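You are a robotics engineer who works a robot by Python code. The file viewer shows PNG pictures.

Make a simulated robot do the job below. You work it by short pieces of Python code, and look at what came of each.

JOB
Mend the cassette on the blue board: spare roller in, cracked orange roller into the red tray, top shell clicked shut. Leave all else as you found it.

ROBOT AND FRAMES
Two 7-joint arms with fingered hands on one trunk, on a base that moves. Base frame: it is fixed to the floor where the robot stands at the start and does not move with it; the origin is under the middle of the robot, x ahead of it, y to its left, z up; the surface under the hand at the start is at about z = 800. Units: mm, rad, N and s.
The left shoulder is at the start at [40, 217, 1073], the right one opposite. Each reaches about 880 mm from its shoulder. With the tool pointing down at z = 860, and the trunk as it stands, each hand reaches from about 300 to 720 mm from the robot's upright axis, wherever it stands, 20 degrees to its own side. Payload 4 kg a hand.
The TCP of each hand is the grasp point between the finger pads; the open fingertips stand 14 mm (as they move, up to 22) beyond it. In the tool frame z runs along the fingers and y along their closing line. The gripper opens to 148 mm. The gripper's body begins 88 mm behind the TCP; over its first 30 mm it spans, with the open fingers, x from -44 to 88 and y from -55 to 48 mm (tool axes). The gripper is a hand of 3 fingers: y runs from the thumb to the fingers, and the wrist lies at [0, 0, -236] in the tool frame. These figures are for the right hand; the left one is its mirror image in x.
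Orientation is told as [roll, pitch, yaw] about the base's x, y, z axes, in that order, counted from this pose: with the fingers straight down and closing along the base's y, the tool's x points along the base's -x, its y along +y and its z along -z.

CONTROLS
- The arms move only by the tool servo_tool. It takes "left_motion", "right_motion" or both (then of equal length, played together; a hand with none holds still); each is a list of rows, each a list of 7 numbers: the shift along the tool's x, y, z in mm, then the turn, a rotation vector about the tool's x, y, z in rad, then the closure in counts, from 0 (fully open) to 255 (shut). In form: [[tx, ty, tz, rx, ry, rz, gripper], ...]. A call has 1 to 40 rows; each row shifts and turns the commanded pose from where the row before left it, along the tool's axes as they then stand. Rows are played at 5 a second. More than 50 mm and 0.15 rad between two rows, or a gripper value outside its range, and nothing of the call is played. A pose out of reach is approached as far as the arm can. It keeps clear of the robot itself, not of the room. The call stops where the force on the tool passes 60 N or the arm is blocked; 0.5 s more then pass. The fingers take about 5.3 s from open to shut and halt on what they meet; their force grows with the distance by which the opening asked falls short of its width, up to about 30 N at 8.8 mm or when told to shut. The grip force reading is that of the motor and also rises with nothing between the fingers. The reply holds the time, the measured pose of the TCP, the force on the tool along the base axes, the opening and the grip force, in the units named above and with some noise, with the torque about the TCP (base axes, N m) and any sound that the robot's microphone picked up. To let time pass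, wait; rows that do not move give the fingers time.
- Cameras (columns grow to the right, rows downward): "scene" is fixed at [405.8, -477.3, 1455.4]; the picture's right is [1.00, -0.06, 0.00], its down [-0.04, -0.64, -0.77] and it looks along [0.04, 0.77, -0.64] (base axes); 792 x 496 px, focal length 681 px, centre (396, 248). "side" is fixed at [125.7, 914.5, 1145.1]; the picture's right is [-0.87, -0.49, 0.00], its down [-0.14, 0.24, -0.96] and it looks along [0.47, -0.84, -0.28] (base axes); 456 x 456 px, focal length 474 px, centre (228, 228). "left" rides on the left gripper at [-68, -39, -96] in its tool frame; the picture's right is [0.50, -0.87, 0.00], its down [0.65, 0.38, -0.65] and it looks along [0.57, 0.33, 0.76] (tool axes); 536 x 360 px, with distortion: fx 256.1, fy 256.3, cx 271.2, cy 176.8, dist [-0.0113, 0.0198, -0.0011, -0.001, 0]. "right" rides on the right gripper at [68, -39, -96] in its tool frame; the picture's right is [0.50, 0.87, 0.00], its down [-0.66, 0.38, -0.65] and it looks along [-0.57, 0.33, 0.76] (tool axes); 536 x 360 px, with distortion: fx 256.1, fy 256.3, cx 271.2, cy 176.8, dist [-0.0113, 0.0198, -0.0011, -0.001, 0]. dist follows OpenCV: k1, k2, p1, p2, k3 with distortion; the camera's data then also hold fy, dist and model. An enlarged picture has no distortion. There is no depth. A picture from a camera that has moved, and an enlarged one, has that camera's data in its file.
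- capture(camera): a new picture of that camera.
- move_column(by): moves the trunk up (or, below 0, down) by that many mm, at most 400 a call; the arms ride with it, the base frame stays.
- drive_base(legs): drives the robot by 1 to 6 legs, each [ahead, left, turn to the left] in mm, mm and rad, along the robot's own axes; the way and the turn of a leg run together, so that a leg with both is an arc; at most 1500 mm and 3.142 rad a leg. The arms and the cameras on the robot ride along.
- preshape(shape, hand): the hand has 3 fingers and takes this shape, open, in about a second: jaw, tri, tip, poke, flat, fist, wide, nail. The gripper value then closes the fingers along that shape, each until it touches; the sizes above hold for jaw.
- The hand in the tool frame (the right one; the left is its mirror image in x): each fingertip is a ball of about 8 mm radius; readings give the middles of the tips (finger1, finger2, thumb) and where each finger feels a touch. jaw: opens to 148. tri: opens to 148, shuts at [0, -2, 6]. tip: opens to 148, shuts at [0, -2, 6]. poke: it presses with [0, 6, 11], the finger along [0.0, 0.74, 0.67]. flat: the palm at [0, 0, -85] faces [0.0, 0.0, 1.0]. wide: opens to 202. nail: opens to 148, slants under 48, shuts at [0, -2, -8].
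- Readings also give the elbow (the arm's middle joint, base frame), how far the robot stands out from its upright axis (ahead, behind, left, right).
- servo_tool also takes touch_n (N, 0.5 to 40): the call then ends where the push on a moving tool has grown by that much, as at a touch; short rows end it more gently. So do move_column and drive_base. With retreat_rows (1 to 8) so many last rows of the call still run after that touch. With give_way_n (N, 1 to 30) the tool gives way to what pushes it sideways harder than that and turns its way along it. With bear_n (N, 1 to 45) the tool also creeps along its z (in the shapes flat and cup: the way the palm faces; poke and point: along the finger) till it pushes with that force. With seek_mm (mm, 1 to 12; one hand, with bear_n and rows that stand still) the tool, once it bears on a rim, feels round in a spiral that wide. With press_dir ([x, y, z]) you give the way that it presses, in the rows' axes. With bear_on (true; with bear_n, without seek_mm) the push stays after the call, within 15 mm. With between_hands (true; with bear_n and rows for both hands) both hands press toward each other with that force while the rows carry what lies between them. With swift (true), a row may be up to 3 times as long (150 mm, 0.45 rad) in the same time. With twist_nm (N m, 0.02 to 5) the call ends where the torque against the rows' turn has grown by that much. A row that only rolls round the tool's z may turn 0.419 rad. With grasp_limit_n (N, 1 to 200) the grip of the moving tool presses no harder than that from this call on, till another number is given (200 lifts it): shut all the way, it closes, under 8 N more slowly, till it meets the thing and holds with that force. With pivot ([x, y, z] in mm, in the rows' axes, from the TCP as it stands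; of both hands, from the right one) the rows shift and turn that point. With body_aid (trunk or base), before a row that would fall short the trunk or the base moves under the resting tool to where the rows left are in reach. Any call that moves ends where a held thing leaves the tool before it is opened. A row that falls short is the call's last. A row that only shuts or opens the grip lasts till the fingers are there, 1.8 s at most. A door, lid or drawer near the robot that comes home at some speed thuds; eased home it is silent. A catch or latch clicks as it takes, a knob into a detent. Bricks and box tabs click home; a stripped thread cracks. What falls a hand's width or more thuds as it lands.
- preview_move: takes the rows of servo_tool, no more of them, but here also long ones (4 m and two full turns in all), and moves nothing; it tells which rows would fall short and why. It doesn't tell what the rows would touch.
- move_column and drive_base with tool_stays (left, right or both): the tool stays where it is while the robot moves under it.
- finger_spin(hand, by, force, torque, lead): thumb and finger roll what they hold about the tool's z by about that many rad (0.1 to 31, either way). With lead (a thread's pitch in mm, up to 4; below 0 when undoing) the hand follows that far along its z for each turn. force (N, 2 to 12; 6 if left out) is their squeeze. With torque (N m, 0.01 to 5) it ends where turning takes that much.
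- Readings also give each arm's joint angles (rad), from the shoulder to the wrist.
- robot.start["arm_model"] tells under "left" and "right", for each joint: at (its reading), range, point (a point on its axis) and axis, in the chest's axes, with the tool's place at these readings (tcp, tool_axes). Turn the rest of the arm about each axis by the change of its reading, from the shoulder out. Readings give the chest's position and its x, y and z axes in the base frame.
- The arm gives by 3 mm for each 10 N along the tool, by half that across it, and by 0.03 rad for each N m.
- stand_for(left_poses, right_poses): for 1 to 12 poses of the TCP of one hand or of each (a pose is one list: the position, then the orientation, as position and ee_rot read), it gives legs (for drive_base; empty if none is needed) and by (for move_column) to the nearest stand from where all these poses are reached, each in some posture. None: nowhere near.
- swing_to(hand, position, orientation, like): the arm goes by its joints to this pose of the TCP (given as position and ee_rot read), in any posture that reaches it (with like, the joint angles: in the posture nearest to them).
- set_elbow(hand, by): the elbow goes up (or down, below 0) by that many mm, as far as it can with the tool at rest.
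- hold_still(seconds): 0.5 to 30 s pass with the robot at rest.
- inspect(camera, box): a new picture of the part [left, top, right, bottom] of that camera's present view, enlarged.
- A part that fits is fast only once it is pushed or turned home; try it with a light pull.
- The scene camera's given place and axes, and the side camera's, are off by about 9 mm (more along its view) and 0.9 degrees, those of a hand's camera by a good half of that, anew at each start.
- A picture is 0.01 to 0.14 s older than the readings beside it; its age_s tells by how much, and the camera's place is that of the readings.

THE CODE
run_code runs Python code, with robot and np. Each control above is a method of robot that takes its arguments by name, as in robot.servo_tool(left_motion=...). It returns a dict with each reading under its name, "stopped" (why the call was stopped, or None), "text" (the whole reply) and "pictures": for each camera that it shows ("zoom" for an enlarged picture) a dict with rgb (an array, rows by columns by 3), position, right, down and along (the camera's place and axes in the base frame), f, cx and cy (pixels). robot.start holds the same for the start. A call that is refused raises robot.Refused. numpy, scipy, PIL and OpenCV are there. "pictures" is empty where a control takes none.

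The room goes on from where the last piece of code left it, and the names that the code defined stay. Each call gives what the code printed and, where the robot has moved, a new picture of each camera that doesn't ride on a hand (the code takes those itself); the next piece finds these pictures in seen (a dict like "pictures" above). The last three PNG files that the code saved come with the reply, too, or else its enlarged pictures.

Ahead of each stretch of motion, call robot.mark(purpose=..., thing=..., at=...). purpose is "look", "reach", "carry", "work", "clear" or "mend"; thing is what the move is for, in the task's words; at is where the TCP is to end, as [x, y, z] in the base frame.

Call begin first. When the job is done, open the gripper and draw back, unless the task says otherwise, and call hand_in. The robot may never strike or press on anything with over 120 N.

Request:
begin()

```text
The code runs in /workdir/runs/start0.
clock: 0.0
left_position: [517.0, 263.5, 1050.4]
left_ee_rot: [0.001, 0.0, 0.001]
left_contact_force: [0.4, 0.2, 1.3]
left_ft_torque: [0.01, 0.01, -0.01]
left_opening: 147.9
left_gripper_force: 0.0
left_shape: jaw
left_fingertips: [[-70.4, 40.7, 6.0], [70.9, 40.0, 6.2], [-0.3, -81.8, 6.2]]
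left_joint angles: [2.122, 0.7, -1.78, 1.468, -1.95, 2.201, -1.585]
left_elbow: [296.5, 430.0, 1223.1]
right_position: [433.0, -130.4, 1043.4]
right_ee_rot: [0.002, 0.001, -0.004]
right_contact_force: [0.0, 0.5, -0.7]
right_ft_torque: [0.0, -0.01, 0.02]
right_opening: 147.8
right_gripper_force: 0.0
right_shape: jaw
right_fingertips: [[70.6, 41.4, 6.2], [-71.0, 40.9, 6.3], [0.8, -81.7, 5.2]]
right_joint angles: [1.941, 0.555, -1.393, 1.817, -2.023, 2.328, 2.059]
right_elbow: [344.6, -386.4, 1196.8]
trunk travel left (down, up): [-242.0, 263.0]
robot x, y, heading: [-0.1, -4.7, 0.0]
stands out: [612.0, 276.0, 504.0, 450.0]
chest position: [5.3, 0.3, 1071.8]
chest axes: [[1.0, 0.0, -0.0046], [0.0, 1.0, -0.0004], [0.0046, 0.0004, 1.0]]
at 0 s; pictures: scene, side
```

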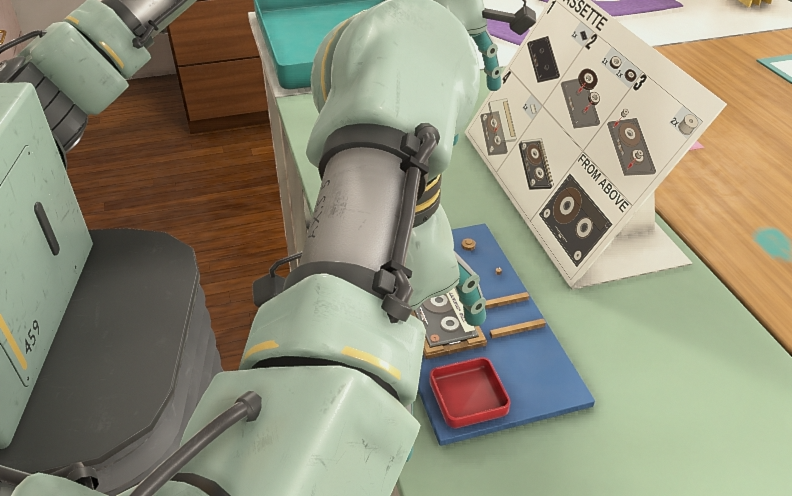

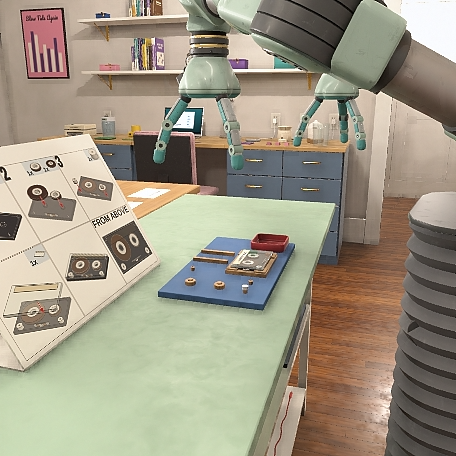

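```python
from PIL import Image
import json
def save(p,name,scale=1):
    im=Image.fromarray(np.asarray(p['rgb']).astype(np.uint8))
    if scale!=1: im=im.resize((int(im.width*scale),int(im.height*scale)),Image.LANCZOS)
    im.save(name)
def info(p):
    return {k:(np.round(v,4).tolist() if k!='model' else v) for k,v in p.items() if k!='rgb'}
print(robot.start.keys())
r=robot.inspect(camera='scene',box=[460,0,730,290]); print(r['text']); z=r['pictures']['zoom']; print(z['rgb'].shape, info(z)); save(z,'a.png')
r=robot.inspect(camera='side',box=[150,210,310,330]); z=r['pictures']['zoom']; save(z,'b.png')
r=robot.inspect(camera='scene',box=[400,215,600,445]); z=r['pictures']['zoom']; save(z,'c.png')
```

```text
dict_keys(['stopped', 'text', 'clock', 'left_position', 'left_ee_rot', 'left_contact_force', 'left_ft_torque', 'left_opening', 'left_gripper_force', 'left_shape', 'left_fingertips', 'left_joint angles', 'left_elbow', 'right_position', 'right_ee_rot', 'right_contact_force', 'right_ft_torque', 'right_opening', 'right_gripper_force', 'right_shape', 'right_fingertips', 'right_joint angles', 'right_elbow', 'trunk travel left (down, up)', 'robot x, y, heading', 'stands out', 'chest position', 'chest axes', 'pictures', 'arm_model'])
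1.71 times; it has an f, cx and cy of its own
(496, 792, 3) {'position': [405.8, -477.3, 1455.4], 'right': [0.9983, -0.0579, 0.0], 'down': [-0.037, -0.6383, -0.7689], 'along': [0.0445, 0.7676, -0.6393], 'f': 1165.4, 'cx': 114.7, 'cy': 424.2, 'age_s': 0.098}
at 0 s; pictures: a.png, b.png, c.png
```

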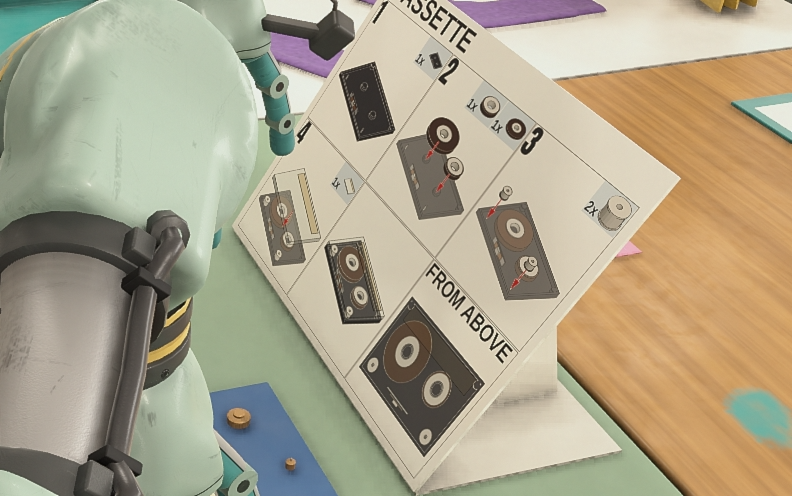

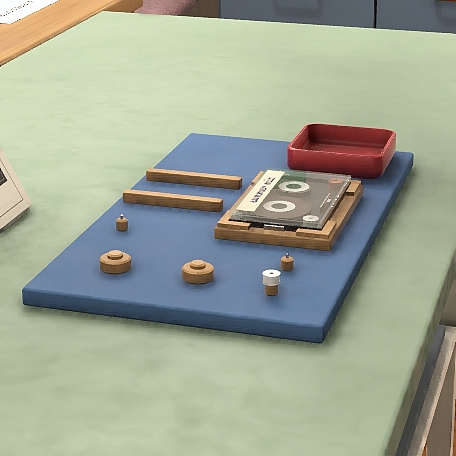

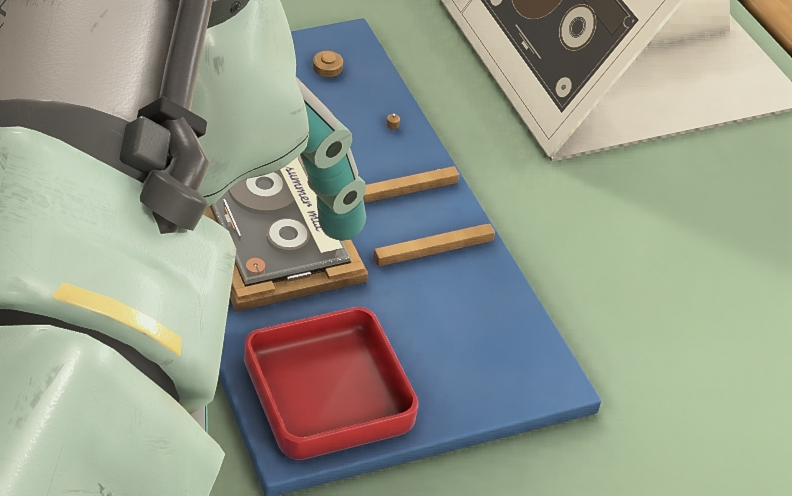

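```python
P0={}
for c in ['left','right']:
    r=robot.capture(camera=c); P0[c]=r['pictures'][c]; print(info(P0[c])); save(P0[c],c+'.png',2)
r=robot.inspect(camera='side',box=[215,235,291,300]); z=r['pictures']['zoom']; P0['sidez']=z; save(z,'b.png',2); print(info(z))
```

```text
{'position': [584.9, 225.2, 1146.1], 'right': [-0.4993, -0.8665, 0.0012], 'down': [-0.6547, 0.3781, 0.6546], 'along': [-0.5676, 0.3261, -0.756], 'f': 256.1, 'cx': 271.2, 'cy': 176.8, 'fy': 256.3, 'dist': [-0.0113, 0.0198, -0.0011, -0.001, 0.0], 'model': 'radial', 'age_s': 0.042}
{'position': [365.2, -169.2, 1140.4], 'right': [-0.4991, 0.8665, 0.0018], 'down': [0.6569, 0.3771, 0.653], 'along': [0.5651, 0.3271, -0.7574], 'f': 256.1, 'cx': 271.2, 'cy': 176.8, 'fy': 256.3, 'dist': [-0.0113, 0.0198, -0.0011, -0.001, 0.0], 'model': 'radial', 'age_s': 0.045}
{'position': [125.7, 914.5, 1145.1], 'right': [-0.8712, -0.4909, 0.0], 'down': [-0.135, 0.2397, -0.9614], 'along': [0.4719, -0.8376, -0.2751], 'f': 2846.3, 'cx': 78.0, 'cy': -9.0, 'age_s': 0.095}
at 0 s; pictures: left.png, right.png, b.png
```

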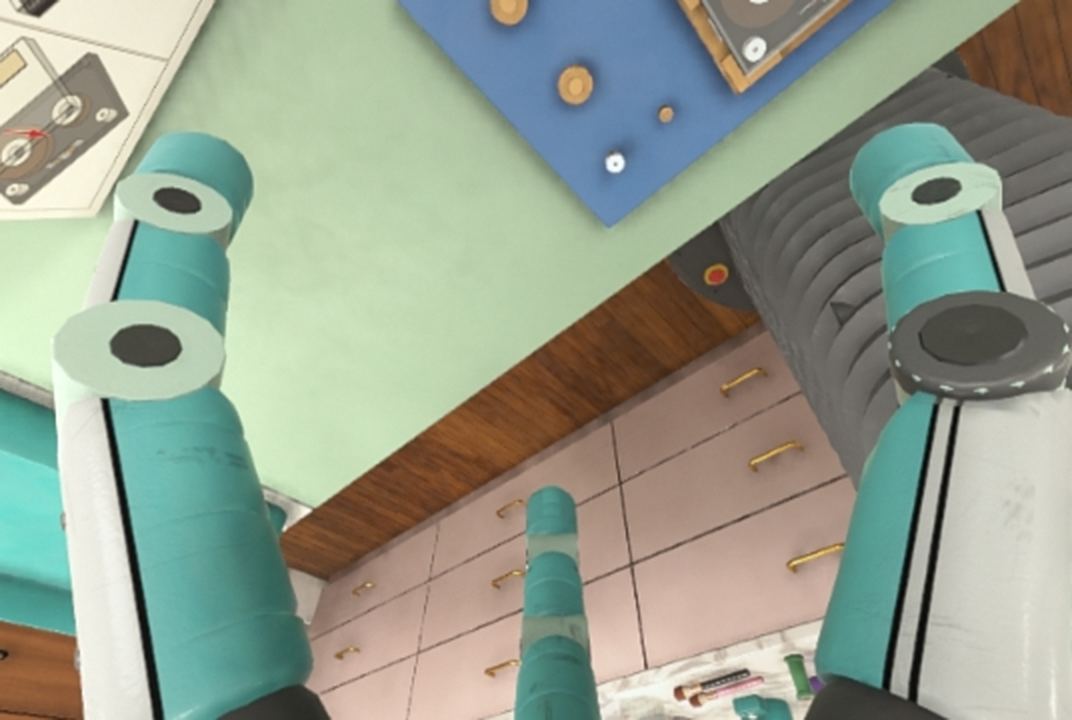

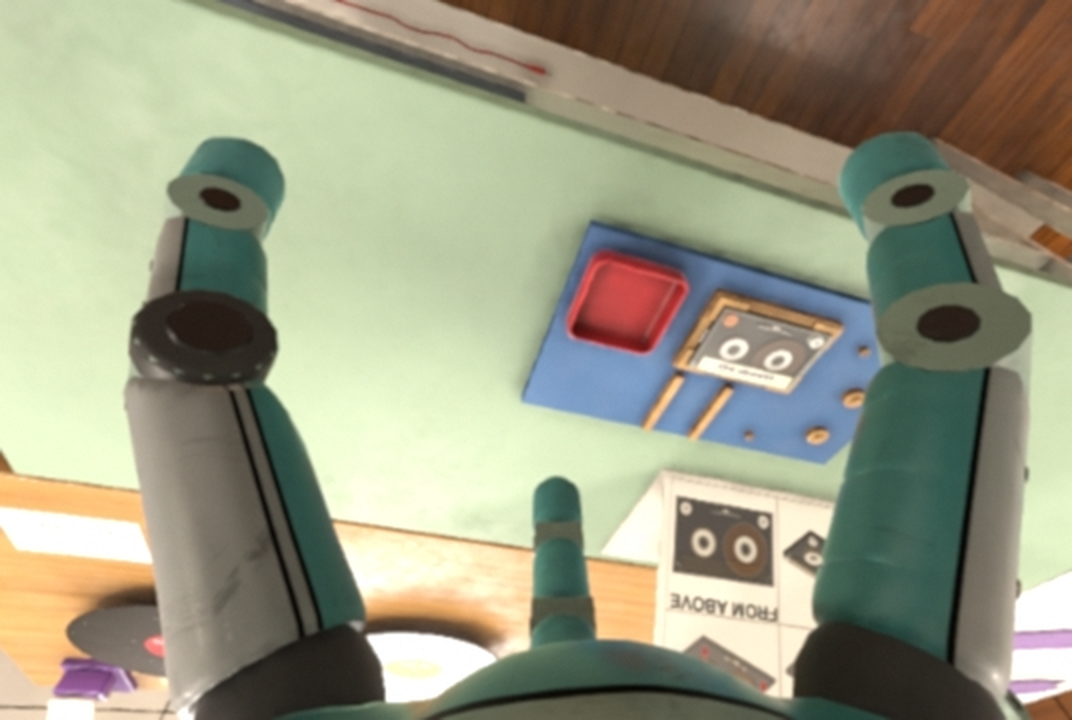

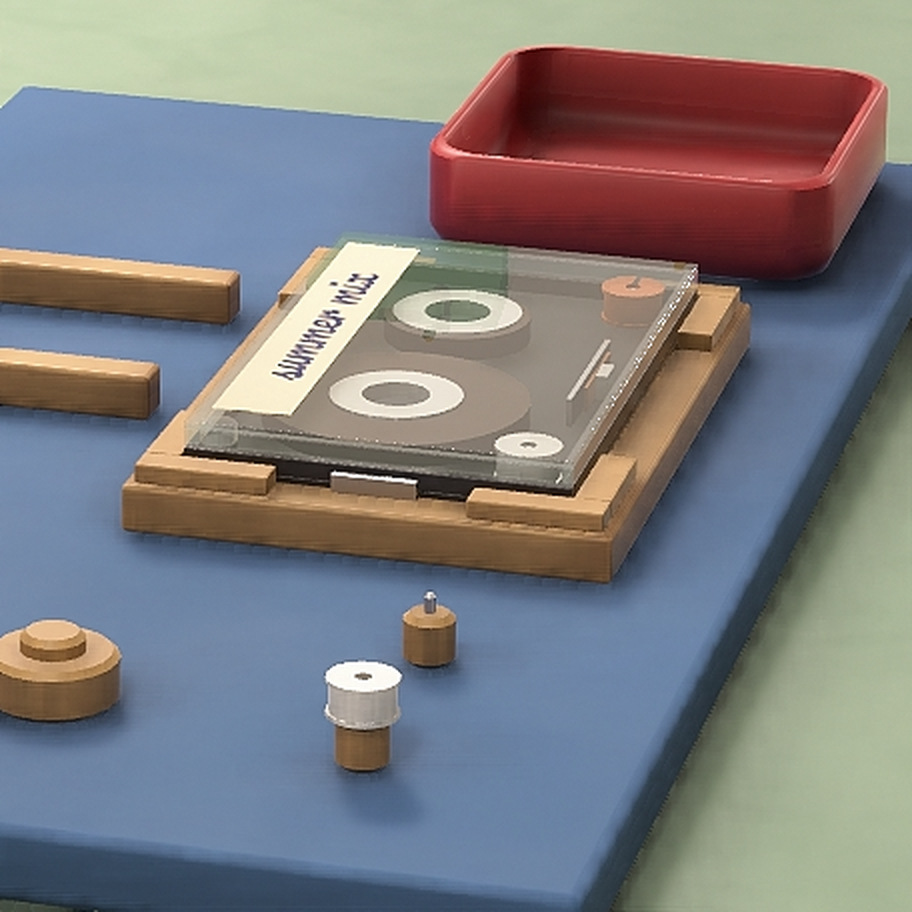

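```python
r=robot.inspect(camera='right',box=[325,135,435,205]); z=r['pictures']['zoom']; P0['rightz']=z; save(z,'a.png',2); print(z['rgb'].shape,info(z))
r=robot.inspect(camera='scene',box=[395,280,527,363]); z=r['pictures']['zoom']; P0['scenez']=z; save(z,'b.png',1.6); print(z['rgb'].shape,info(z))
r=robot.inspect(camera='left',box=[270,0,430,110]); z=r['pictures']['zoom']; P0['leftz']=z; save(z,'c.png',2); print(z['rgb'].shape,info(z))
```

```text
(357, 536, 3) {'position': [365.2, -169.2, 1140.4], 'right': [-0.4991, 0.8665, 0.0018], 'down': [0.6569, 0.3771, 0.653], 'along': [0.5651, 0.3271, -0.7574], 'f': 1241.7, 'cx': -261.1, 'cy': 211.1, 'age_s': 0.045}
(496, 792, 3) {'position': [405.8, -477.3, 1455.4], 'right': [0.9983, -0.0579, 0.0], 'down': [-0.037, -0.6383, -0.7689], 'along': [0.0445, 0.7676, -0.6393], 'f': 4071.8, 'cx': 7.6, 'cy': -191.2, 'age_s': 0.098}
(357, 536, 3) {'position': [584.9, 225.2, 1146.1], 'right': [-0.4993, -0.8665, 0.0012], 'down': [-0.6547, 0.3781, 0.6546], 'along': [-0.5676, 0.3261, -0.756], 'f': 834.6, 'cx': 10.3, 'cy': 574.8, 'age_s': 0.042}
at 0 s; pictures: a.png, b.png, c.png
```

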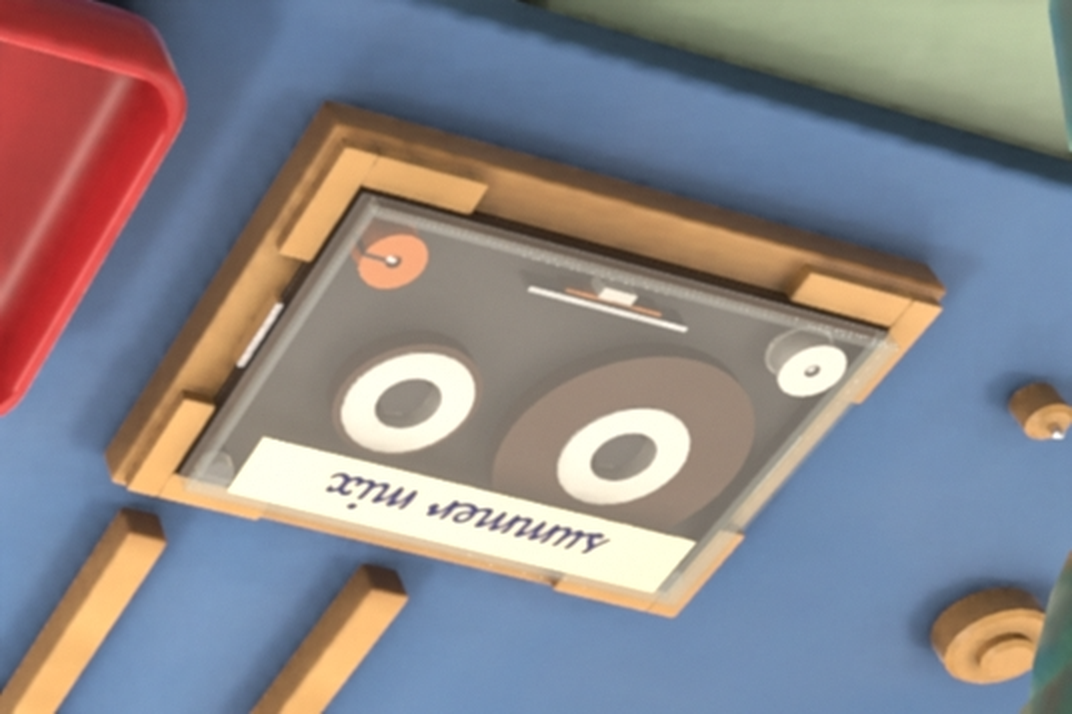

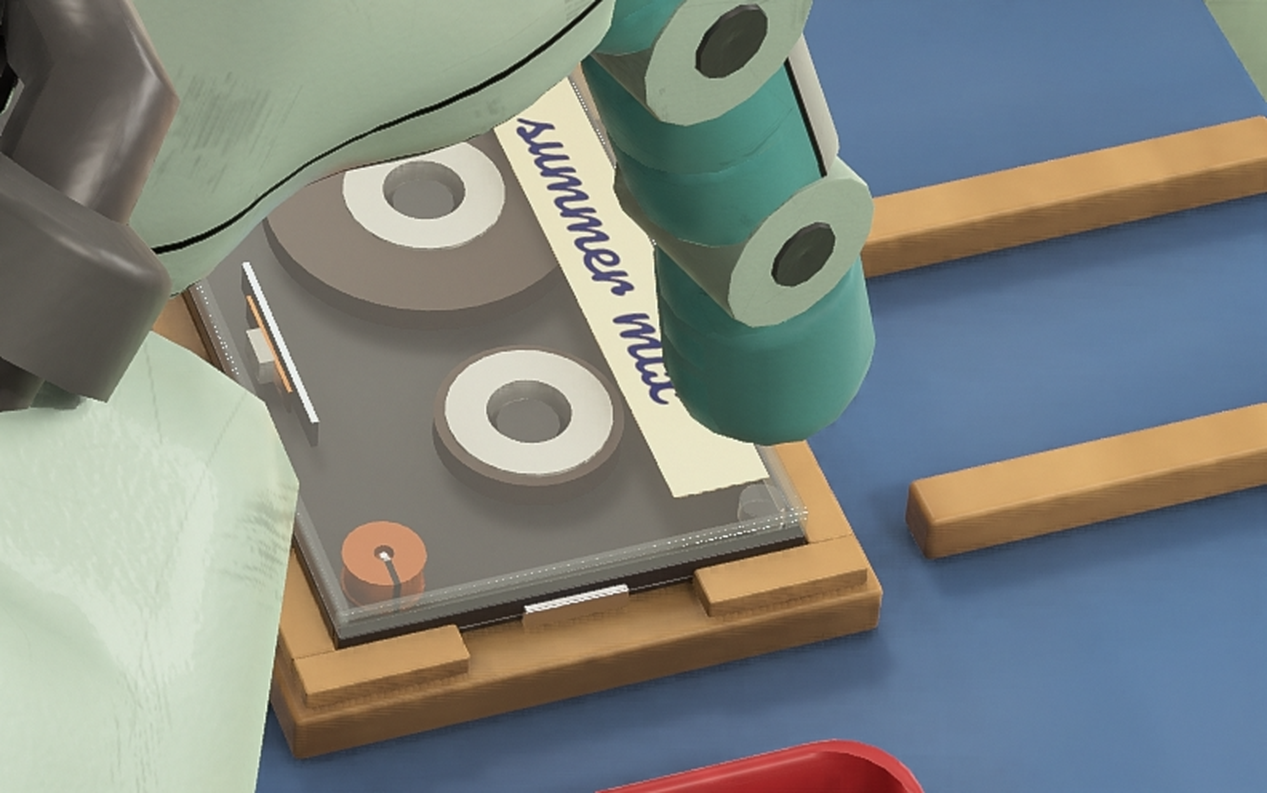

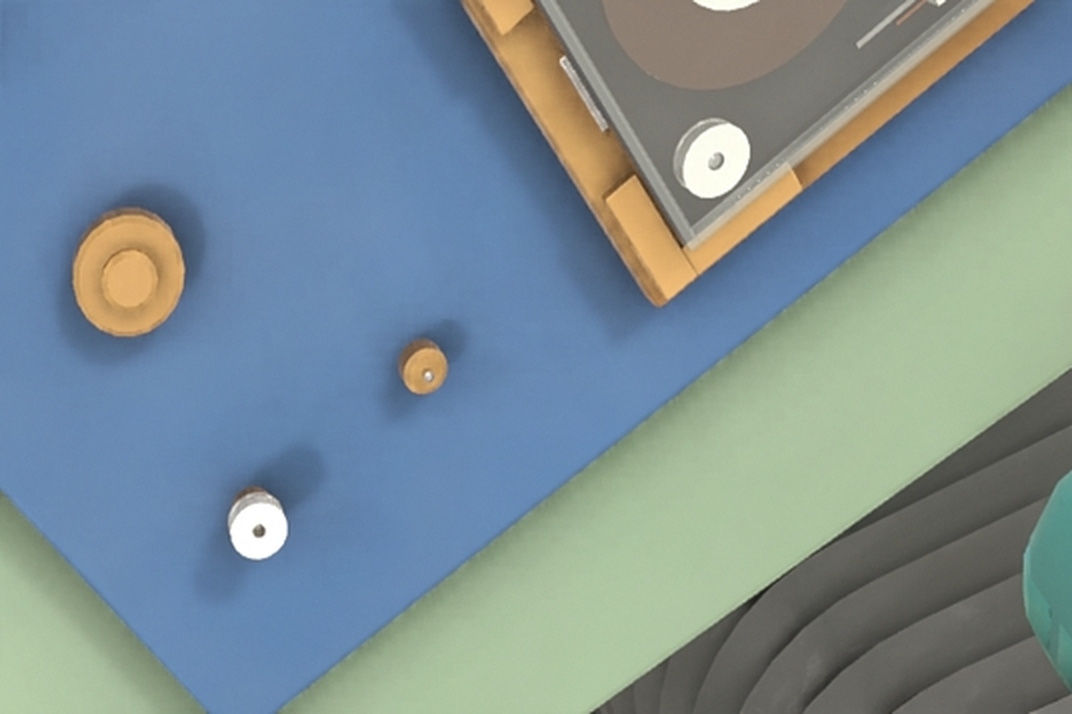

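```python
r=robot.inspect(camera='side',box=[0,235,120,355]); z=r['pictures']['zoom']; save(z,'a.png',2)
r=robot.inspect(camera='side',box=[10,140,160,290]); z=r['pictures']['zoom']; save(z,'b.png',2)
r=robot.inspect(camera='scene',box=[460,90,620,195]); z=r['pictures']['zoom']; save(z,'c.png',1.6)
print(json.dumps(robot.start['arm_model'],default=lambda o:np.round(o,3).tolist()))
```

```text
{"left": {"at": [2.1218, 0.7004, -1.77971, 1.46765, -1.94988, 2.19999, -1.58528], "range": [[-1.15192, 2.96706], [-0.40143, 2.56563], [-2.56563, 2.56563], [0.03491, 2.51327], [-2.86234, 2.86234], [-2.86234, 2.86234], [-3.00197, 3.00197]], "point": [[35.1, 145.9, 1.1], [35.1, 216.1, 1.1], [106.3, 286.7, 45.3], [291.7, 428.9, 153.2], [372.1, 390.3, 182.2], [506.0, 262.2, 219.4], [506.4, 262.3, 164.4]], "axis": [[0.0, -1.0, -0.0004], [-0.5274, -0.0004, 0.8496], [-0.6496, -0.6443, -0.4035], [0.4024, 0.159, -0.9016], [-0.7085, 0.6777, -0.1967], [-0.0169, 0.8656, 0.5005], [-0.0083, -0.0005, 1.0]], "slides": [false, false, false, false, false, false, false], "tcp": [507.9, 262.4, -16.3], "tool_axes": [[-1.0, -0.0003, -0.0083], [-0.0003, 1.0, 0.0005], [0.0083, 0.0005, -1.0]]}, "right": {"at": [1.94133, 0.55449, -1.39277, 1.81671, -2.02301, 2.32897, 2.06019], "range": [[-1.15192, 2.96706], [-0.40143, 2.56563], [-2.56563, 2.56563], [0.03491, 2.51327], [-2.86234, 2.86234], [-2.86234, 2.86234], [-3.00197, 3.00197]], "point": [[35.1, -146.9, 0.9], [35.1, -217.0, 0.9], [121.8, -274.7, 35.0], [336.5, -384.2, 125.2], [381.5, -310.0, 160.8], [421.6, -132.5, 211.5], [422.0, -132.4, 156.5]], "axis": [[0.0, -1.0, -0.0004], [0.3664, 0.0004, -0.9305], [0.791, -0.5267, 0.3112], [-0.4474, -0.1509, 0.8815], [0.2122, 0.9396, 0.2686], [-0.4014, 0.7664, -0.5016], [0.007, 0.0018, -1.0]], "slides": [false, false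, false, false, false, false, false], "tcp": [423.2, -132.1, -24.2], "tool_axes": [[-1.0, 0.0028, -0.007], [0.0028, 1.0, 0.0018], [0.007, 0.0018, -1.0]]}}
at 0 s; pictures: a.png, b.png, c.png
```

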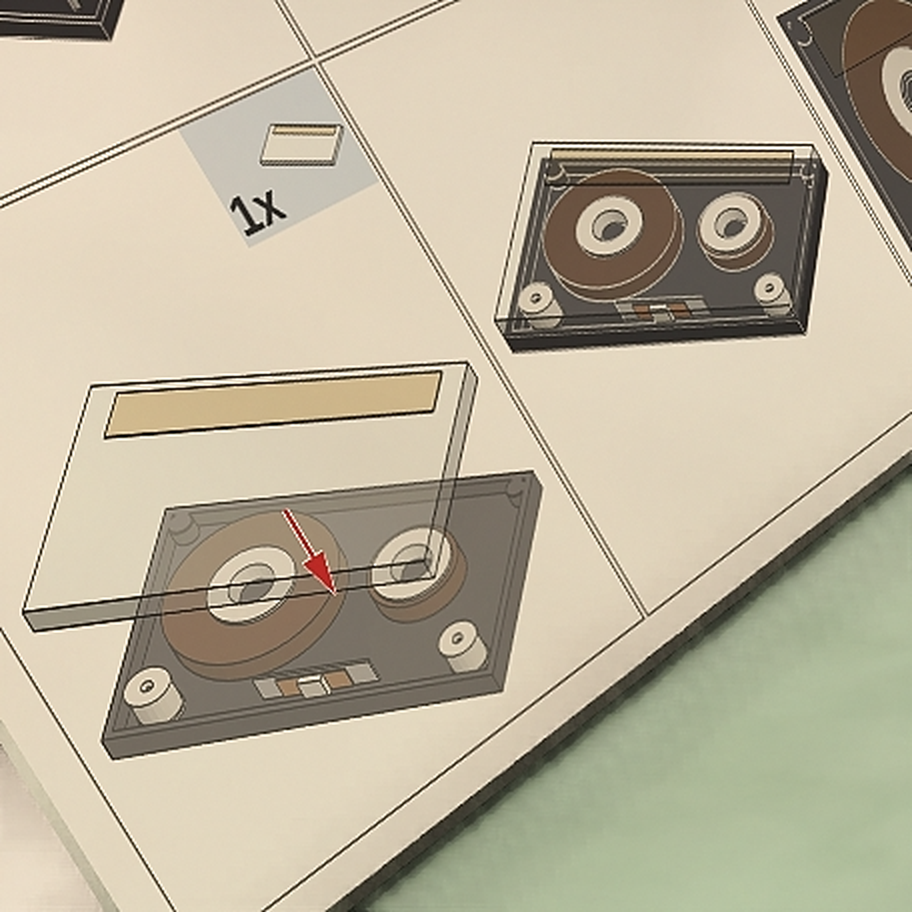

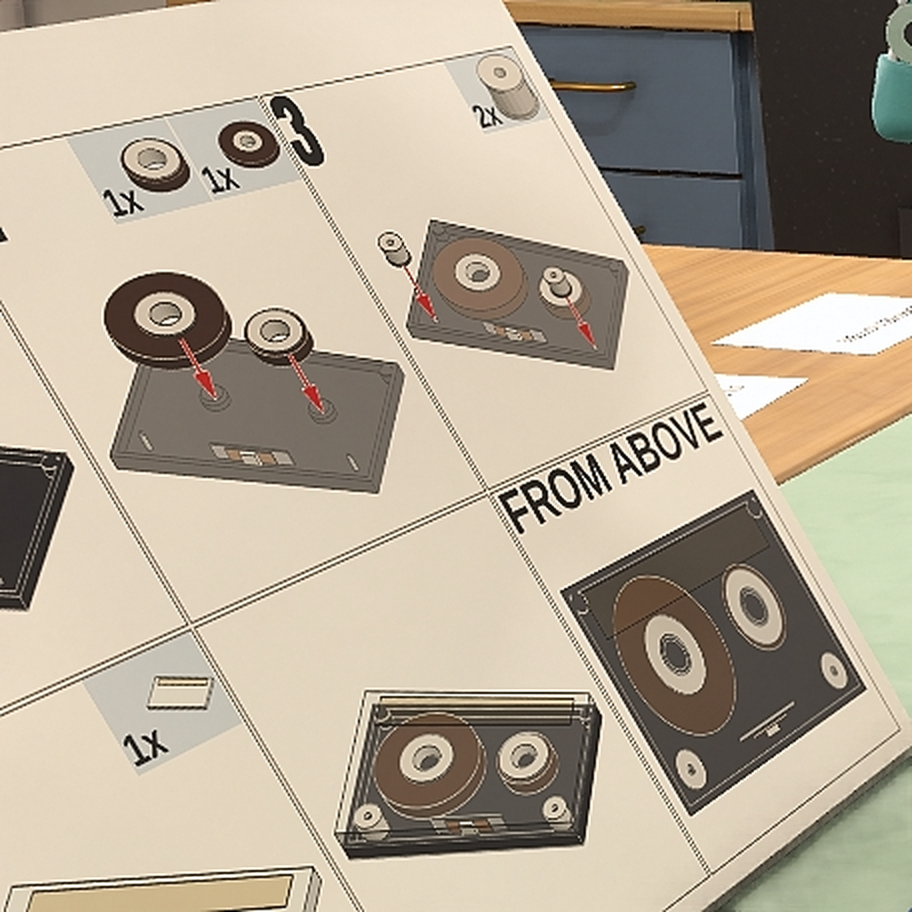

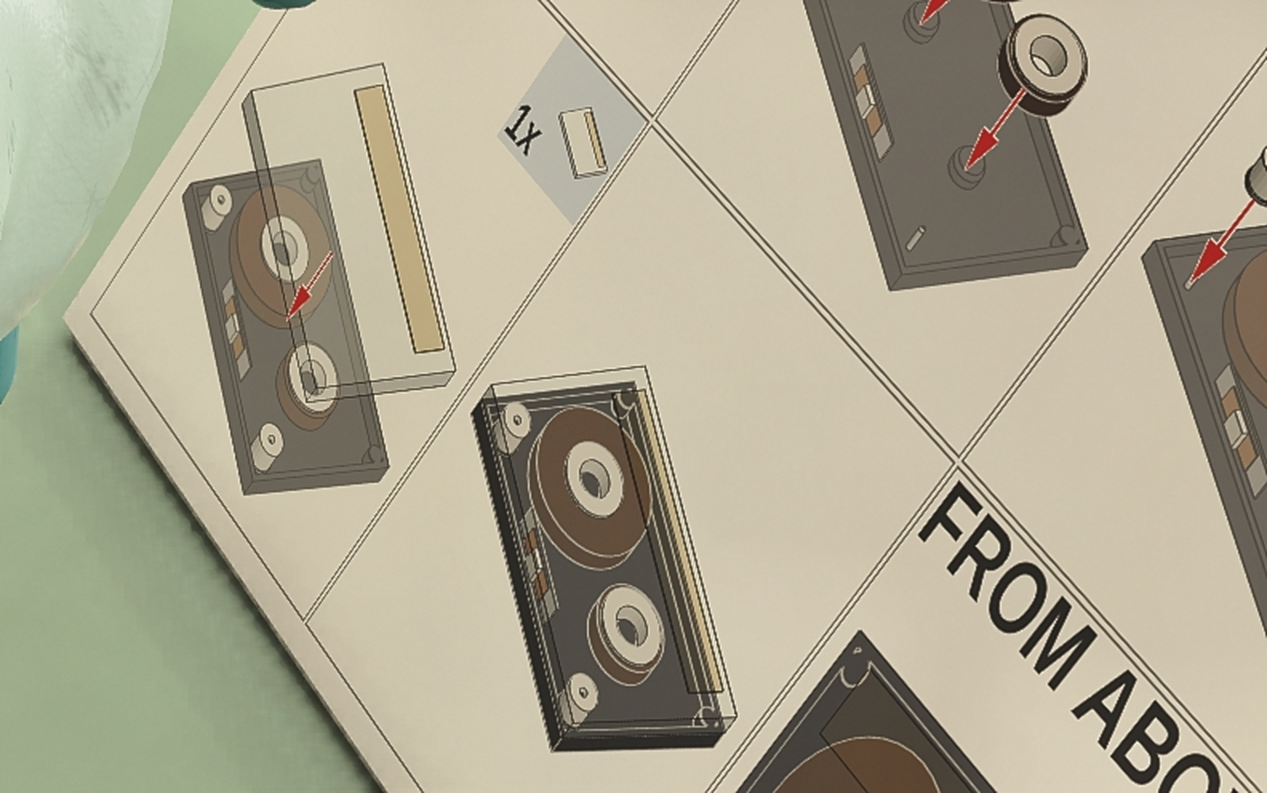

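```python
import cv2
from scipy.spatial.transform import Rotation as Rot
from scipy.optimize import least_squares
def camR(p): 
    R=np.array([p['right'],p['down'],p['along']],float).T
    u,s,vt=np.linalg.svd(R); return u@vt
def norm_px(p,uv,scale=1):
    u=(uv[0]+0.5)/scale-0.5; v=(uv[1]+0.5)/scale-0.5
    if 'dist' in p and p.get('dist') is not None:
        K=np.array([[p['f'],0,p['cx']],[0,p.get('fy',p['f']),p['cy']],[0,0,1]])
        x=cv2.undistortPoints(np.array([[[u,v]]],float),K,np.array(p['dist'],float))[0,0]
    else: x=np.array([(u-p['cx'])/p['f'],(v-p['cy'])/p['f']])
    return np.array([x[0],x[1],1.0])
def ray(p,uv,scale=1):
    d=camR(p)@norm_px(p,uv,scale); return np.array(p['position'],float),d/np.linalg.norm(d)
def tri(rs):
    A=np.zeros((3,3));b=np.zeros(3)
    for o,d in rs:
        M=np.eye(3)-np.outer(d,d);A+=M;b+=M@o
    X=np.linalg.solve(A,b)
    return X,[float(np.round(np.linalg.norm(np.cross(X-o,d)),1)) for o,d in rs]
def onz(r,z):
    o,d=r; return o+d*(z-o[2])/d[2]
P0['scene']=robot.start['pictures']['scene'];P0['side']=robot.start['pictures']['side']
SC={'scenez':1.6,'rightz':2,'leftz':2,'sidez':2,'scene':1,'side':1,'left':2,'right':2}
obs={
'O':{'scenez':(384,552),'rightz':(393,261),'sidez':(633,286)},
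'W':{'rightz':(811,370),'leftz':(715,160),'sidez':(529,444)},
'Hs':{'scenez':(529,412),'rightz':(408,402),'sidez':(457,311)},
'Hl':{'scenez':(424,189),'rightz':(624,456),'sidez':(397,393)},
'S':{'leftz':(259,530),'sidez':(363,676)},
'Pin':{'leftz':(429,376),'sidez':(430,594),'rightz':(1058,434)},
'L1':{'scenez':(673,496),'rightz':(263,437),'sidez':(420,249)},
'L2':{'scenez':(768,476),'rightz':(227,491),'sidez':(346,243)},
'L3':{'rightz':(697,541),'sidez':(292,415)},
'L4':{'rightz':(655,592),'sidez':(212,407)},
'B1':{'scene':(594.5,402),'right':(524,402),'sidez':(24,86)},
'B2':{'scene':(485,223.5),'right':(826,463),'side':(158,292)},
'B3':{'left':(610,227),'side':(263.5,304.5)},
'B4':{'scene':(440,440),'right':(592,226),'side':(295,243.5)},
}
for k,o in obs.items():
    X,e=tri([ray(P0[c],uv,SC[c]) for c,uv in o.items()]); print(k,np.round(X,1),e)
```

```text
O [495.   83.8 832.2] [12.0, 11.0, 6.0]
W [481.8 153.2 828.4] [3.5, 4.1, 5.3]
Hs [516.3 108.1 831.2] [11.9, 11.4, 5.7]
Hl [506.9 149.3 831.4] [12.5, 12.1, 5.3]
S [463.7 247.  830.5] [4.2, 4.2]
Pin [472.2 206.3 823.8] [4.5, 5.4, 3.7]
L1 [532.5  89.7 834.1] [11.7, 11.1, 5.7]
L2 [545.1  92.8 833.9] [11.5, 11.1, 5.7]
L3 [520.2 164.5 829. ] [3.8, 3.8]
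L4 [532.8 167.9 829. ] [3.9, 3.9]
B1 [667.9  -6.6 816.3] [7.6, 8.1, 6.1]
B2 [593.7 321.5 816.3] [13.4, 14.4, 3.1]
B3 [418.9 269.7 815.5] [3.7, 3.7]
B4 [487.5 -49.7 818. ] [10.5, 8.7, 7.1]
at 0 s; pictures: none, as the robot has not moved
```

```python
OBS=[]  # (cam, pos, R, xn, point, sigma_rad, viewid)
def addobs(cam,p,uv,scale,name,sig_px=1.5,view=None):
    OBS.append((cam,np.array(p['position'],float),camR(p),norm_px(p,uv,scale),name,sig_px/(p['f']*scale),view))
for k,o in obs.items():
    for c,uv in o.items():
        addobs(c.rstrip('z'),P0[c],uv,SC[c],k,2.0 if c.endswith('z') else 1.5)
CAMS=['scene','side','left','right']
LEVEL=[['O','W'],['Hs','Hl'],['L1','L2','L3','L4'],['B1','B2','B3','B4']]
EXTRA=[]
def ba(verbose=True):
    names=sorted({o[4] for o in OBS})
    views=sorted({o[6] for o in OBS if o[6] is not None})
    X0=[]
    for n in names:
        rs=[(o[1],o[2]@o[3]/np.linalg.norm(o[3])) for o in OBS if o[4]==n]
        X0.append(tri(rs)[0] if len(rs)>1 else onz(rs[0],825))
    nv=len(views)
    x0=np.r_[np.zeros(24+6*nv),np.ravel(X0)]
    def unpack(x):
        return {c:x[6*i:6*i+6] for i,c in enumerate(CAMS)},{v:x[24+6*i:30+6*i] for i,v in enumerate(views)},dict(zip(names,x[24+6*nv:].reshape(-1,3)))
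    def res(x):
        C,V,P=unpack(x);r=[]
        Rc={c:Rot.from_rotvec(C[c][3:]).as_matrix() for c in CAMS}
        Rv={v:Rot.from_rotvec(V[v][3:]).as_matrix() for v in views}
        for cam,pos,R,xn,n,s,v in OBS:
            q=R.T@(P[n]-pos)
            if v is not None: q=Rv[v].T@(q-V[v][:3])
            q=Rc[cam].T@(q-C[cam][:3])
            r+=list((q[:2]/q[2]-xn[:2])/s)
        for c in CAMS:
            k=1 if c in('scene','side') else 0.55
            r+=list(C[c][:3]/(np.array([5,5,9])*k))+list(C[c][3:]/(0.0095*k))
        for v in views: r+=list(V[v][:3]/0.3)+list(V[v][3:]/0.0015)
        for g in LEVEL:
            g=[a for a in g if a in P]
            for a in g[1:]: r.append((P[a][2]-P[g[0]][2])/0.15)
        for f in EXTRA: r+=list(np.atleast_1d(f(C,P)))
        return np.array(r)
    s=least_squares(res,x0,x_scale='jac',loss='soft_l1',f_scale=2)
    C,V,P=unpack(s.x)
    cov=np.linalg.inv(s.jac.T@s.jac); sd=unpack(np.sqrt(np.diag(cov)))
    if verbose:
        for c in CAMS: print(c,np.round(C[c][:3],1),np.round(np.degrees(C[c][3:]),2),'sd',np.round(sd[0][c][:3],1))
        for n in names: print(n,np.round(P[n],1),np.round(sd[2][n],1))
        rr=res(s.x)[:2*len(OBS)].reshape(-1,2)
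        print('rms',rr.std(),[(o[0],o[4],o[6],np.round(e,1).tolist()) for o,e in zip(OBS,rr) if np.abs(e).max()>2])
    return C,V,P
C,V,P=ba()
```

```text
scene [4.8 2.1 7.2] [-1.02  0.37 -0.44] sd [4.4 4.3 6.1]
side [ 4.5 -0.1 -1.4] [-0.18  0.17 -0.16] sd [3.9 3.9 7.2]
left [-1.1 -0.6 -0.9] [ 0.08 -0.13  0.1 ] sd [2.4 2.4 3.3]
right [ 0.5 -0.2 -5.5] [-0.06  0.11  0.25] sd [2.4 2.3 3.6]
B1 [669.7 -13.4 812.3] [3.1 2.8 3.6]
B2 [595.1 312.4 812.3] [3.1 3.6 3.6]
B3 [415.7 269.2 812.3] [2.9 2.9 3.6]
B4 [489.  -55.4 812.3] [2.6 2.6 3.6]
Hl [508.2 142.1 827.2] [2.5 2.4 3.2]
Hs [517.5 101.1 827.2] [2.5 2.3 3.2]
L1 [533.8  83.  829.9] [2.5 2.3 3.2]
L2 [546.4  86.  829.9] [2.5 2.4 3.2]
L3 [514.8 165.6 829.9] [2.5 2.5 3.2]
L4 [527.4 168.8 829.9] [2.5 2.5 3.2]
O [496.2  77.3 827.9] [2.5 2.3 3.2]
Pin [469.3 207.3 823.6] [2.5 2.5 3.2]
S [460.5 245.9 826.7] [2.5 2.6 3.2]
W [478.8 153.9 827.9] [2.5 2.4 3.2]
rms 0.2536091111836483 []
at 0 s; pictures: none, as the robot has not moved
```

```python
r=robot.inspect(camera='side',box=[145,80,255,190]); z=r['pictures']['zoom']; P0['side_lh']=z; save(z,'a.png',2)
r=robot.inspect(camera='side',box=[290,80,370,160]); z=r['pictures']['zoom']; P0['side_rh']=z; save(z,'b.png',2)
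r=robot.inspect(camera='left',box=[215,235,335,315]); z=r['pictures']['zoom']; save(z,'c.png',2)
```

```text
at 0 s; pictures: a.png, b.png, c.png
```

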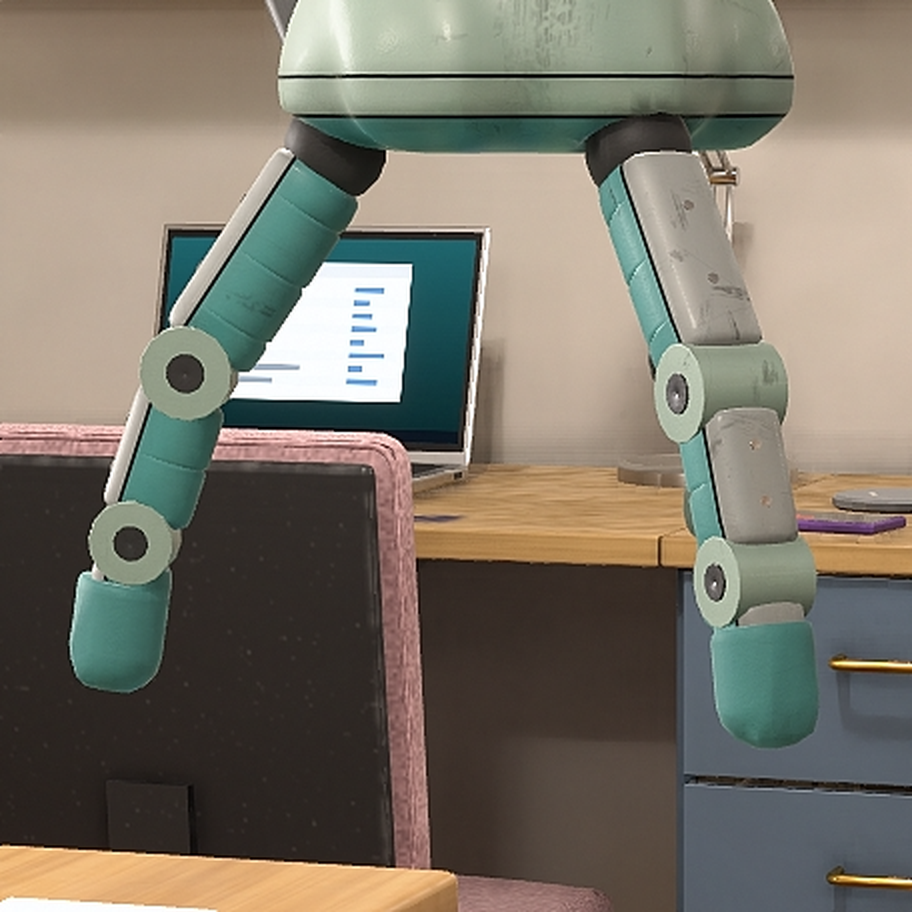

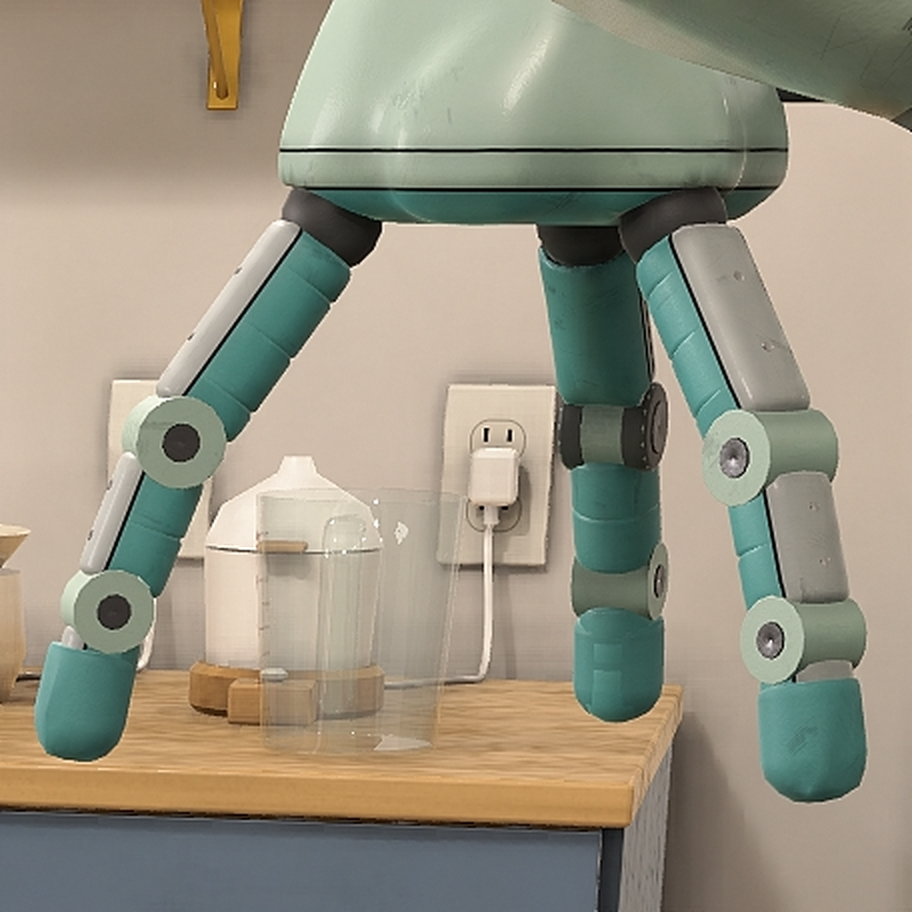

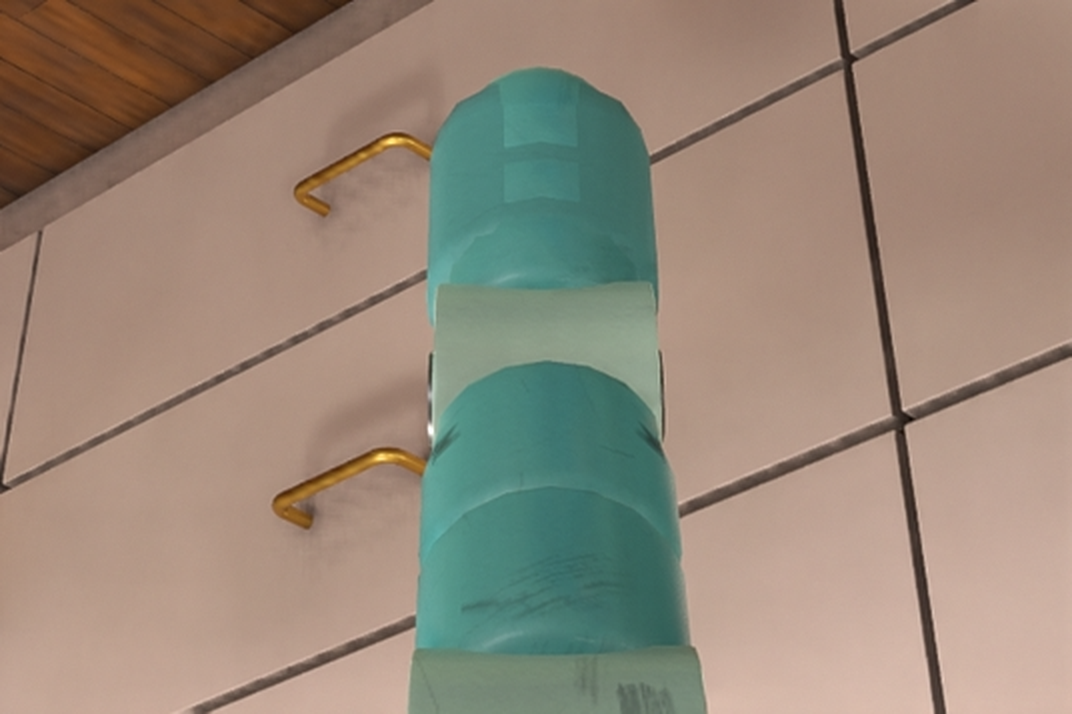

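```python
def cpose(cam,p):
    R=camR(p); c=C[cam]
    return np.array(p['position'],float)+R@c[:3], R@Rot.from_rotvec(c[3:]).as_matrix()
def cray(cam,p,uv,scale=1):
    o,R=cpose(cam,p); d=R@norm_px(p,uv,scale); return o,d/np.linalg.norm(d)
def proj(cam,p,X,scale=1):
    o,R=cpose(cam,p); q=(np.atleast_2d(X)-o)@R
    if p.get('dist') is not None:
        K=np.array([[p['f'],0,p['cx']],[0,p.get('fy',p['f']),p['cy']],[0,0,1]])
        uv=cv2.projectPoints(q.reshape(-1,1,3),np.zeros(3),np.zeros(3),K,np.array(p['dist'],float))[0][:,0]
    else: uv=q[:,:2]/q[:,2:]*p['f']+[p['cx'],p['cy']]
    return (uv+0.5)*scale-0.5
def frame():
    global U,Vv,M0,ANG
    d=(P['W']-P['O'])+(P['L3']-P['L1'])+(P['L4']-P['L2'])+(P['B2']-P['B1'])+(P['B3']-P['B4']); d[2]=0
    U=d/np.linalg.norm(d); Vv=np.array([U[1],-U[0],0]); M0=(P['O']+P['W'])/2; M0[2]=0; ANG=np.arctan2(Vv[1],Vv[0])
frame(); print(np.degrees(ANG))
def loc(X): return np.round([ (X-M0)@Vv,(X-M0)@U,X[2]],1)
def glob(a,b,z): return M0+a*Vv+b*U+np.array([0,0,z])
for k in P: print(k,loc(P[k]))
T={
'nest corner nearO top':{'scenez':(293,727),'rightz':(338,131),'sidez':(750,306)},
'nest corner nearO bot':{'scenez':(295,758),'rightz':(327,101),'sidez':(749,347)},
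'block nearO top corner':{'scenez':(307,694),'rightz':(346,147),'sidez':(740,289)},
'shell top corner nearO':{'scenez':(339,611),'rightz':(373,210),'sidez':(698,264)},
'shell top corner farO':{'scenez':(808,509),'rightz':(183,490),'sidez':(340,234)},
'shell top corner nearW':{'leftz':(693,249),'rightz':(899,345),'sidez':(572,460)},
'shell top corner farW':{'rightz':(663,611),'sidez':(186,418)},
'bar1 end top':{'scenez':(928,518),'rightz':(126,538)},
}
for k,o in T.items():
    X,e=tri([cray(c.rstrip('z'),P0[c],uv,SC[c]) for c,uv in o.items()]); print(k,loc(X),e)
def crop(p,box,scale,name):
    im=Image.fromarray(np.asarray(p['rgb']).astype(np.uint8)).crop(box); im=im.resize((im.width*scale,im.height*scale),Image.BICUBIC); im.save(name)
crop(P0['sidez'],(80,190,330,290),5,'a.png')
crop(P0['scenez'],(170,280,530,440),4,'b.png')
crop(P0['sidez'],(140,285,250,395),8,'c.png')
```

```text
12.819094536882195
B1 [ 149.  -166.2  812.3]
B2 [148.6 168.1 812.3]
B3 [-35.9 165.7 812.3]
B4 [ -36.5 -167.   812.3]
Hl [ 26.   21.2 827.2]
Hs [ 26.  -20.8 827.2]
L1 [ 37.9 -42.1 829.9]
L2 [ 50.9 -42.  829.9]
L3 [ 37.7  42.7 829.9]
L4 [ 50.7  43.  829.9]
O [-1.000e-01 -3.930e+01  8.279e+02]
Pin [  2.6  93.4 823.6]
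S [  2.6 133.  826.7]
W [1.000e-01 3.930e+01 8.279e+02]
nest corner nearO top [-17.  -56.7 820.4] [1.0, 1.2, 0.2]
nest corner nearO bot [-16.9 -56.4 813.1] [0.2, 0.4, 0.3]
block nearO top corner [-15.4 -55.4 823.7] [0.2, 0.3, 0.1]
shell top corner nearO [ -9.2 -48.7 829.8] [0.0, 0.1, 0.1]
shell top corner farO [ 53.7 -48.5 829.1] [0.4, 0.4, 0.1]
shell top corner nearW [ -9.1  48.7 829.4] [0.2, 0.5, 0.4]
shell top corner farW [ 54.1  47.3 829.6] [0.5, 0.5]
bar1 end top [ 69.8 -50.6 825.3] [0.1, 0.1]
at 0 s; pictures: a.png, b.png, c.png
```

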